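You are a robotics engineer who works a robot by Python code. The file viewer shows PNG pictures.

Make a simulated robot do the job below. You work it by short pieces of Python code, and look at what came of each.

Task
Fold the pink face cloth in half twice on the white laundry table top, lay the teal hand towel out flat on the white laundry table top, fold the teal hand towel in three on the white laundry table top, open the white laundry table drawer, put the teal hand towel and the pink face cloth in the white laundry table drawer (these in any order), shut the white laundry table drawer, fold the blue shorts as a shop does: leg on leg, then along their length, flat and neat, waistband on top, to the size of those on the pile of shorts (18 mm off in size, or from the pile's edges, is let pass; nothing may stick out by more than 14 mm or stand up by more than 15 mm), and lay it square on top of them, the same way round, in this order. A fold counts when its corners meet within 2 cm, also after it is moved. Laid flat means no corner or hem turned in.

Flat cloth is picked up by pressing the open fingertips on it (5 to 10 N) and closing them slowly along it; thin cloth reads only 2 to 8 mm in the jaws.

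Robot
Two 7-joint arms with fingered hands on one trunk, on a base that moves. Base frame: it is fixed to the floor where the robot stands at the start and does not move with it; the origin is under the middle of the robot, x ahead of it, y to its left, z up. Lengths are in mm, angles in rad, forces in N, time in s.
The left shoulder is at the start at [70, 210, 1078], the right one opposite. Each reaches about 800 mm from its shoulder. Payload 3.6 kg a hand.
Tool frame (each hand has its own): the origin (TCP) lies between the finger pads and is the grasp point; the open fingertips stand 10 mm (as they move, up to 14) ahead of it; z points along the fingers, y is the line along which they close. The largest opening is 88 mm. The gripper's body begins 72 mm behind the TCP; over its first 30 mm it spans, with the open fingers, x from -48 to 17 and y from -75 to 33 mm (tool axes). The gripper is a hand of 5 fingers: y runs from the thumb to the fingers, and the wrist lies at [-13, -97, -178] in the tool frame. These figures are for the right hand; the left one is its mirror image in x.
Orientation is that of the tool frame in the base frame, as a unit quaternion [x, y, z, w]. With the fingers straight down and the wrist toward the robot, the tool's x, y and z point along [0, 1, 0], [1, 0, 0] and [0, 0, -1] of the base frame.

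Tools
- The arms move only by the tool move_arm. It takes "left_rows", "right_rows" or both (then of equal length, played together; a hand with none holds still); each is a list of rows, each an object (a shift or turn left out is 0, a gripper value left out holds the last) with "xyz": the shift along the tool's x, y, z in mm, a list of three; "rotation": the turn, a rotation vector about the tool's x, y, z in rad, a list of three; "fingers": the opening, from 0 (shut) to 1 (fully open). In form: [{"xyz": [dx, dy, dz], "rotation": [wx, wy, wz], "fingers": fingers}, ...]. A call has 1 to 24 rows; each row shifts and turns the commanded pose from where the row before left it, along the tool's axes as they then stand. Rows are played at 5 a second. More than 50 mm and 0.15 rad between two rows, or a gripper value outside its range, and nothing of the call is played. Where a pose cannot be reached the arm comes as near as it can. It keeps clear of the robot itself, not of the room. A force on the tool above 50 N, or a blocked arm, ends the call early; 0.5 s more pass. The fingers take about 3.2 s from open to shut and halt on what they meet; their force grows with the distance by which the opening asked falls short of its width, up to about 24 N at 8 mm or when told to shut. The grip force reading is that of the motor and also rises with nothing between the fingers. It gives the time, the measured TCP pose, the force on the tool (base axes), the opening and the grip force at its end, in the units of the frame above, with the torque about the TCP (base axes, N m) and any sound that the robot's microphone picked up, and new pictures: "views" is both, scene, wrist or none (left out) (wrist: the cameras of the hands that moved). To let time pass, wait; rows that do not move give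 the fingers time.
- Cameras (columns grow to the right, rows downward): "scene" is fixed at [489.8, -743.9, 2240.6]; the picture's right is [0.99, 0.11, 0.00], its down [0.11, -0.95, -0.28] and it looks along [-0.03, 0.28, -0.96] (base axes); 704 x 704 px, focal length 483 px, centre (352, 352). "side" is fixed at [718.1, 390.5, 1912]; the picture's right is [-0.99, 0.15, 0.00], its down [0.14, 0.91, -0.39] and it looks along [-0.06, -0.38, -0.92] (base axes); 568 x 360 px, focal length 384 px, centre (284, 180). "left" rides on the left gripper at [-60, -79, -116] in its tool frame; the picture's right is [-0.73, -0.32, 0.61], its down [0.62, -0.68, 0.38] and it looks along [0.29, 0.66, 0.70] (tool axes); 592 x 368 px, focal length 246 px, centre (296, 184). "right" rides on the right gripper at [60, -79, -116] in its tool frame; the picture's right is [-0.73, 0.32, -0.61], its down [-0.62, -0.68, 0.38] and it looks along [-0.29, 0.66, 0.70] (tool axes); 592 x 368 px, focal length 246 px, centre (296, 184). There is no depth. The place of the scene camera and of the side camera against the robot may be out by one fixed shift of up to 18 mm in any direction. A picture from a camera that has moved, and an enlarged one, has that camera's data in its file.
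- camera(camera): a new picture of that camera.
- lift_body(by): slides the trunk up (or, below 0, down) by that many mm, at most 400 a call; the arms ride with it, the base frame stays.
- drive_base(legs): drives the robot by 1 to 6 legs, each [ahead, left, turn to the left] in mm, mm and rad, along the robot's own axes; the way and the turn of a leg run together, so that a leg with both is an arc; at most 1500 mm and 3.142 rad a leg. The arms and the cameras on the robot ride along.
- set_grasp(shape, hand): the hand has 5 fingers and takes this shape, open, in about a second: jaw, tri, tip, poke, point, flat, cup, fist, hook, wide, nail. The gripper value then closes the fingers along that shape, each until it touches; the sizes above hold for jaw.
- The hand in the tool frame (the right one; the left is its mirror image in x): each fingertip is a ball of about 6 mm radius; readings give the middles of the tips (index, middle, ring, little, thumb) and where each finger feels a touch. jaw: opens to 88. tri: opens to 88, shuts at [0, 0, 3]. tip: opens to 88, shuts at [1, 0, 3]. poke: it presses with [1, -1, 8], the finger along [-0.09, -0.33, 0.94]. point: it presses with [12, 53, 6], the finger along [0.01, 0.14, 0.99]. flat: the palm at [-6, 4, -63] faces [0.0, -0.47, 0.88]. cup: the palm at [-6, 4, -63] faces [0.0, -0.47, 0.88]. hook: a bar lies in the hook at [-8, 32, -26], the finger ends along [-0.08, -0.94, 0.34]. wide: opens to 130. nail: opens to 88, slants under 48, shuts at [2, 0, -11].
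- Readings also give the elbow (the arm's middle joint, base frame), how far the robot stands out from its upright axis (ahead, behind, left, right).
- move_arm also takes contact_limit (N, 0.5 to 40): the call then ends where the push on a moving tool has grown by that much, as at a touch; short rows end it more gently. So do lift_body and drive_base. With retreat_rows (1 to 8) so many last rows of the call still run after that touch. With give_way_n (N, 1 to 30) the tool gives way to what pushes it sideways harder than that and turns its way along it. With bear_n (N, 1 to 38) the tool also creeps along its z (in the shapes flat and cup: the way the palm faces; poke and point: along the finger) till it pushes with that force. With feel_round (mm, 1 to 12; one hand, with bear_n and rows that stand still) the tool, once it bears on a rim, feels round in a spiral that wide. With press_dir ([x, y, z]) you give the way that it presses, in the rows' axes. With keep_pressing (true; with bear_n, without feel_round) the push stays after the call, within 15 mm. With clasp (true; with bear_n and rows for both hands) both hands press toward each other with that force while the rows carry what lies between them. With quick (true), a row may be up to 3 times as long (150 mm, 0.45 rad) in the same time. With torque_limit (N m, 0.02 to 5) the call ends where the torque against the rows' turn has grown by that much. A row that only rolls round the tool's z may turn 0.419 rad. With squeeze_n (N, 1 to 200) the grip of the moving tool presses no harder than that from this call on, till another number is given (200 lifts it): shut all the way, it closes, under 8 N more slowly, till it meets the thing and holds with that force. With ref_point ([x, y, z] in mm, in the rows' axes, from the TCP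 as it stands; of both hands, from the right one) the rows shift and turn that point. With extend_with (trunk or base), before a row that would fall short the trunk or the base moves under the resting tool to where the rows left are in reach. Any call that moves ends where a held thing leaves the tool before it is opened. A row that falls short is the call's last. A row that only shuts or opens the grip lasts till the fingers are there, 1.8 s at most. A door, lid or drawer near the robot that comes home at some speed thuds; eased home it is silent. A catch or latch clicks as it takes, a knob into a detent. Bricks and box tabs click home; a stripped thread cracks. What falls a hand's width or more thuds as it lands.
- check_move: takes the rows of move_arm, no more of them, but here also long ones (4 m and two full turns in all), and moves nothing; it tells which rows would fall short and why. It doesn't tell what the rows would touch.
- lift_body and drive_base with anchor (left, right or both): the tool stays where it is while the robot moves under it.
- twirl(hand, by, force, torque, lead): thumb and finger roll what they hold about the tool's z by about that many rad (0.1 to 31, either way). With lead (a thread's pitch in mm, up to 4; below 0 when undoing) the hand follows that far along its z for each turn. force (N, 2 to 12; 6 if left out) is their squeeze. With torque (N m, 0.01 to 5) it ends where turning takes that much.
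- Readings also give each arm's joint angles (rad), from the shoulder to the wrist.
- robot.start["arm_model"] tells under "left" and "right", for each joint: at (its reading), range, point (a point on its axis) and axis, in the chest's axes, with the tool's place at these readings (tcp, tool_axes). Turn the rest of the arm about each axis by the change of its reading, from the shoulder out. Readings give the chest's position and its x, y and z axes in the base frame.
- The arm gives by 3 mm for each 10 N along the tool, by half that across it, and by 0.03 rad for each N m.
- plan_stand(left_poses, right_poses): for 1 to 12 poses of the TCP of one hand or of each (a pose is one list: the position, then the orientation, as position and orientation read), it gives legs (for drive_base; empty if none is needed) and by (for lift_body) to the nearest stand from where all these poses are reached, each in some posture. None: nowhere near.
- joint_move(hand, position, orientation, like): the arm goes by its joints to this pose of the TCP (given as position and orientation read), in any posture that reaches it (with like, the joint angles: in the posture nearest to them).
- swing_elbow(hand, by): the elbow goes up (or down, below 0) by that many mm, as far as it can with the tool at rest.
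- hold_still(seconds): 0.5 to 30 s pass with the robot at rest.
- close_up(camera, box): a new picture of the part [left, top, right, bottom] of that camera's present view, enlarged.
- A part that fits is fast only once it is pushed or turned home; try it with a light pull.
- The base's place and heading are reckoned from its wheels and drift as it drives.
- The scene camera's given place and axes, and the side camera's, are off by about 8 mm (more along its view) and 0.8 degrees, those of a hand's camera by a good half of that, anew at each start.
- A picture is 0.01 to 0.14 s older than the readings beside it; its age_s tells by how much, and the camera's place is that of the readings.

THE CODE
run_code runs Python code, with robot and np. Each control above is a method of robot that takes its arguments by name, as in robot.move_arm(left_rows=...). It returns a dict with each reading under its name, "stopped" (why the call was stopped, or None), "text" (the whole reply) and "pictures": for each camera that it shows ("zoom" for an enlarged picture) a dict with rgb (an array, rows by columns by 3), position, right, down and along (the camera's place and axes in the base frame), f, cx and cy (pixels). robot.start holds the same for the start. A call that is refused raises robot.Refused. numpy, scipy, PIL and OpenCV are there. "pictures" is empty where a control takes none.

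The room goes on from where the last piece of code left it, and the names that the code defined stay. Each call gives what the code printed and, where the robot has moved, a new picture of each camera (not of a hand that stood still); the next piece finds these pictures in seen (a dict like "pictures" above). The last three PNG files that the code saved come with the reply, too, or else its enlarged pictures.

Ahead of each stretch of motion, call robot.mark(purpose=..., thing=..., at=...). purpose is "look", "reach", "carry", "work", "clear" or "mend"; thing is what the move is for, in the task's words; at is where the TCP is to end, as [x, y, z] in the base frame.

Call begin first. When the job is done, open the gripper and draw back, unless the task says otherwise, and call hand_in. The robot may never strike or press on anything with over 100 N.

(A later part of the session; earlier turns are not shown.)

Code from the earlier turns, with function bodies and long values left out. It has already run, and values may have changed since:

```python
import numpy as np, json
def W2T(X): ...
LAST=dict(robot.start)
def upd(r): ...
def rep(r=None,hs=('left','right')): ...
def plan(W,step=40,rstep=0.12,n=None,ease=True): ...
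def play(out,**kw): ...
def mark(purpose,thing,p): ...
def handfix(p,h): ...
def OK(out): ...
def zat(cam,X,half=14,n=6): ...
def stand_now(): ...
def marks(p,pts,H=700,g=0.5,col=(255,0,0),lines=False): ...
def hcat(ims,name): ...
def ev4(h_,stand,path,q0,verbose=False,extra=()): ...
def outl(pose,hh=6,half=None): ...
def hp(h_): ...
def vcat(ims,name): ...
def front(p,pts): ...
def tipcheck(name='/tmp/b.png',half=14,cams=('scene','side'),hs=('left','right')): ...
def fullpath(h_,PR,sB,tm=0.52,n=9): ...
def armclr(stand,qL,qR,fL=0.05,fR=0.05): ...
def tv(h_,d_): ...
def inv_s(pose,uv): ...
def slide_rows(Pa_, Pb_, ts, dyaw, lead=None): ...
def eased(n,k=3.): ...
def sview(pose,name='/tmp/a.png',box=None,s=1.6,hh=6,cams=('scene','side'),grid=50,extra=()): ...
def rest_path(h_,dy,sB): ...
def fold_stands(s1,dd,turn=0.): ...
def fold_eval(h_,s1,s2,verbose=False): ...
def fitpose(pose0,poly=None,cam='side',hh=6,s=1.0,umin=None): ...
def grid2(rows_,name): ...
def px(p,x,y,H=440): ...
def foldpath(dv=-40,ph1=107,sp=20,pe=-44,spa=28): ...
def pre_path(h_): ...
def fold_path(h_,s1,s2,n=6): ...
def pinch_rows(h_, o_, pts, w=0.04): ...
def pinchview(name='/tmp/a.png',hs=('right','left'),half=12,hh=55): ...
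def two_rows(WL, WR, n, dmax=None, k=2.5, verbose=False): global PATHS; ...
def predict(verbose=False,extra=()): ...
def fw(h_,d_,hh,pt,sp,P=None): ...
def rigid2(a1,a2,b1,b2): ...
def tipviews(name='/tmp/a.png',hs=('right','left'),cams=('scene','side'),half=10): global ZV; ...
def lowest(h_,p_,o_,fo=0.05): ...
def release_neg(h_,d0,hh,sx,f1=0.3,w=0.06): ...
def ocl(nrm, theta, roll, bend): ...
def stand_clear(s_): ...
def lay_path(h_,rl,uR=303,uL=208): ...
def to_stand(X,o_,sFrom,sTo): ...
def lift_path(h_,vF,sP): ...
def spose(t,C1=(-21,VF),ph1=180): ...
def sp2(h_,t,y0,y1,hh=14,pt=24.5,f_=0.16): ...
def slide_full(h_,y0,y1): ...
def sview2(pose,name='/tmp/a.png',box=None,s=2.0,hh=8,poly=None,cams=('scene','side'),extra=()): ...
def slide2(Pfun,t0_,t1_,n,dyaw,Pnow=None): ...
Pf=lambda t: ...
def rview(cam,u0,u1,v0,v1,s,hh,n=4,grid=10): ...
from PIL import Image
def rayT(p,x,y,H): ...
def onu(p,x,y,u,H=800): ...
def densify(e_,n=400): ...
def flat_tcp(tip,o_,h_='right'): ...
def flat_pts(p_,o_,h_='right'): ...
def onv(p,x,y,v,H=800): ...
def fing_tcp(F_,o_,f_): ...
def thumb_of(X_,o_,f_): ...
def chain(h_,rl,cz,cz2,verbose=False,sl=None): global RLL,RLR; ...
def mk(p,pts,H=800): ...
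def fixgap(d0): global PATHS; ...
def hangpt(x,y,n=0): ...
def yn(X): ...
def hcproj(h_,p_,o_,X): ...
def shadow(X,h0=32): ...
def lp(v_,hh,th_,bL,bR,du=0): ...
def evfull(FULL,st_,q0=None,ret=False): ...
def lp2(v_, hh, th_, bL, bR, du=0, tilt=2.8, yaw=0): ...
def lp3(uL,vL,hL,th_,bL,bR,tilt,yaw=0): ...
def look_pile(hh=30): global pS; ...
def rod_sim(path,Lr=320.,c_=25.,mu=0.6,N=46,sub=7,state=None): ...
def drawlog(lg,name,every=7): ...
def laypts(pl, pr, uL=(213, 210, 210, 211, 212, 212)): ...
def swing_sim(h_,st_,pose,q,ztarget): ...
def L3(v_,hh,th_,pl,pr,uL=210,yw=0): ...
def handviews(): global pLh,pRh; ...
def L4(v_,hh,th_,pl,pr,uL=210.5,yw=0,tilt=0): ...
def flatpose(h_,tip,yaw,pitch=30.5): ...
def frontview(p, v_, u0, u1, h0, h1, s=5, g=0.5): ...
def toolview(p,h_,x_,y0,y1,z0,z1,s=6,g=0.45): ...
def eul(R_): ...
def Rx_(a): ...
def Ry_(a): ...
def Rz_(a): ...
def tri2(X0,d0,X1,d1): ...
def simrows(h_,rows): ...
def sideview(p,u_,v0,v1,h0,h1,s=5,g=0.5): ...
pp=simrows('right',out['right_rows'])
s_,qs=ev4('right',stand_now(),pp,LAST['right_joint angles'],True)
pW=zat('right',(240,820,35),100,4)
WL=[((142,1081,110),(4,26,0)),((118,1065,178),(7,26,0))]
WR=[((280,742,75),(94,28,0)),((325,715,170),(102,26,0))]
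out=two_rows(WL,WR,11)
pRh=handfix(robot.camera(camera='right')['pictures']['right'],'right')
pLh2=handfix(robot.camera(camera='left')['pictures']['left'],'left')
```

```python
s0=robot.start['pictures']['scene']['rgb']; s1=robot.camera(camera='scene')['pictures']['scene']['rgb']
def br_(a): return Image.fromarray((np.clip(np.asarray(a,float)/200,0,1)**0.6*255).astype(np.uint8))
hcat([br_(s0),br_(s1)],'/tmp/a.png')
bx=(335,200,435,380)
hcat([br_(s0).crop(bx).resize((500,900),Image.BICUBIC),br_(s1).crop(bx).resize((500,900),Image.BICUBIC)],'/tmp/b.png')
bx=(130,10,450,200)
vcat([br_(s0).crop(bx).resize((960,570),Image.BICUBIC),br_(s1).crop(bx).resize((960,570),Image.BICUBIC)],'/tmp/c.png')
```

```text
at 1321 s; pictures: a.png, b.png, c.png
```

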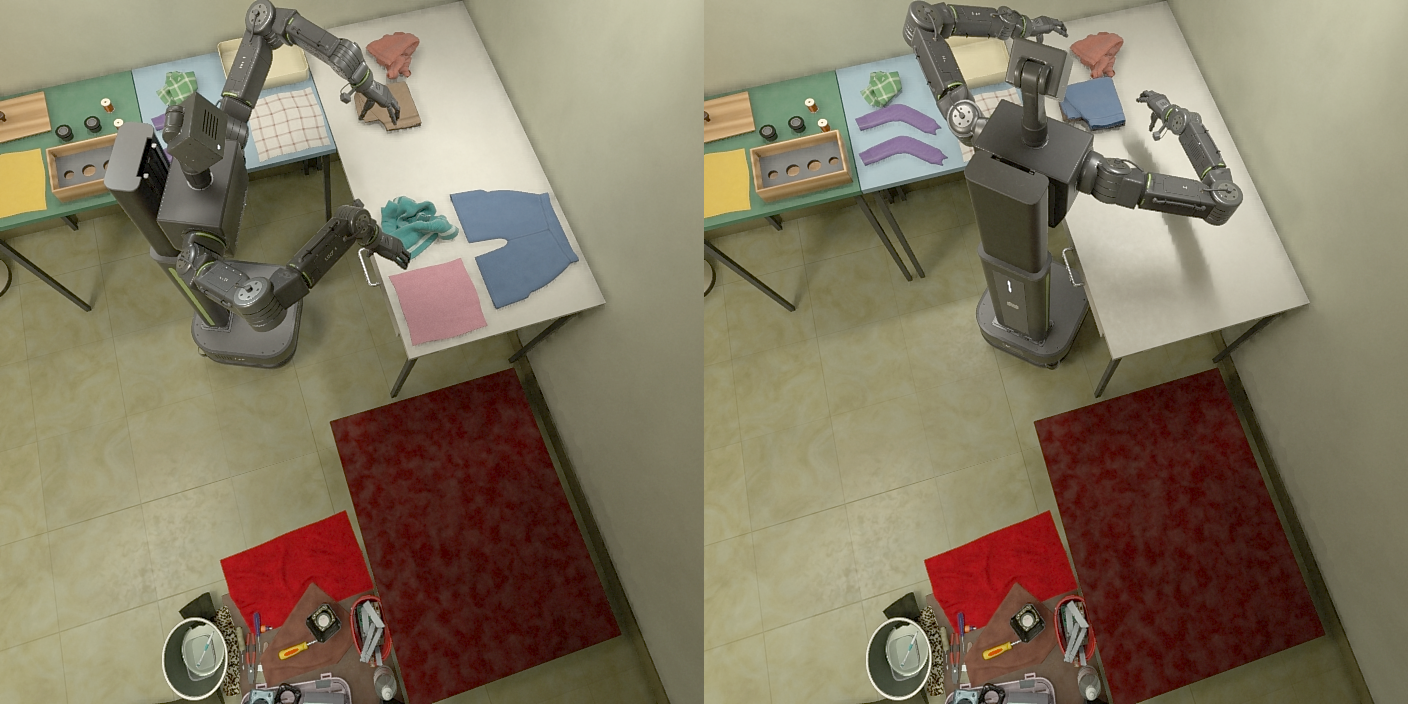

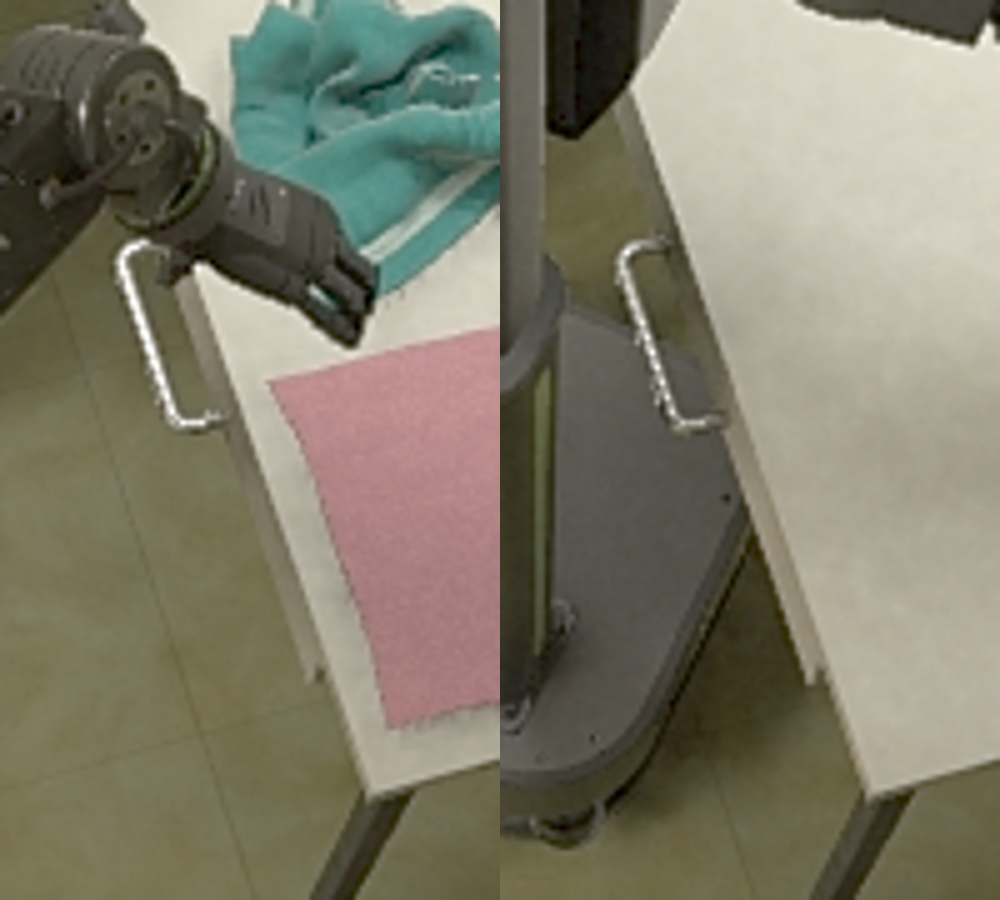

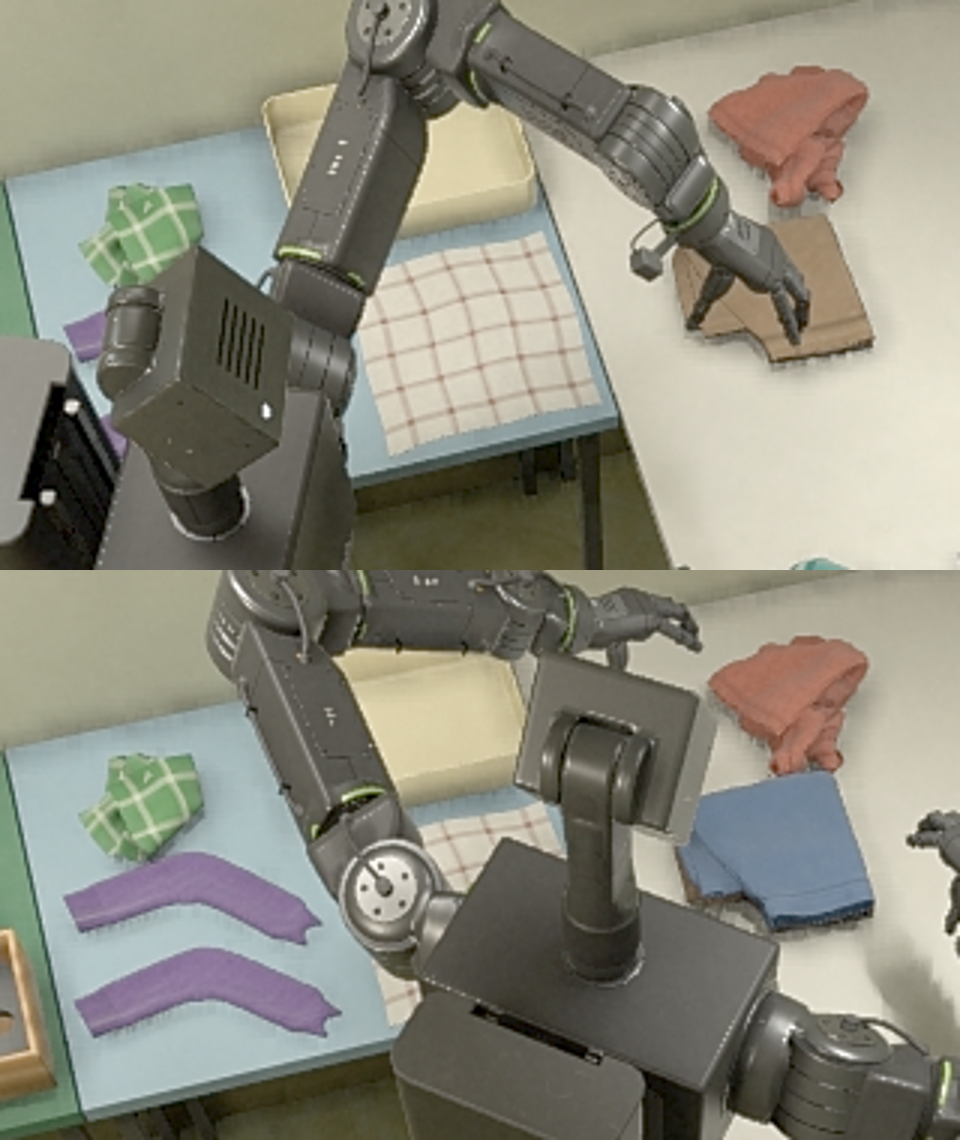

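Request:
hand_in()

```text
Handed in.
```

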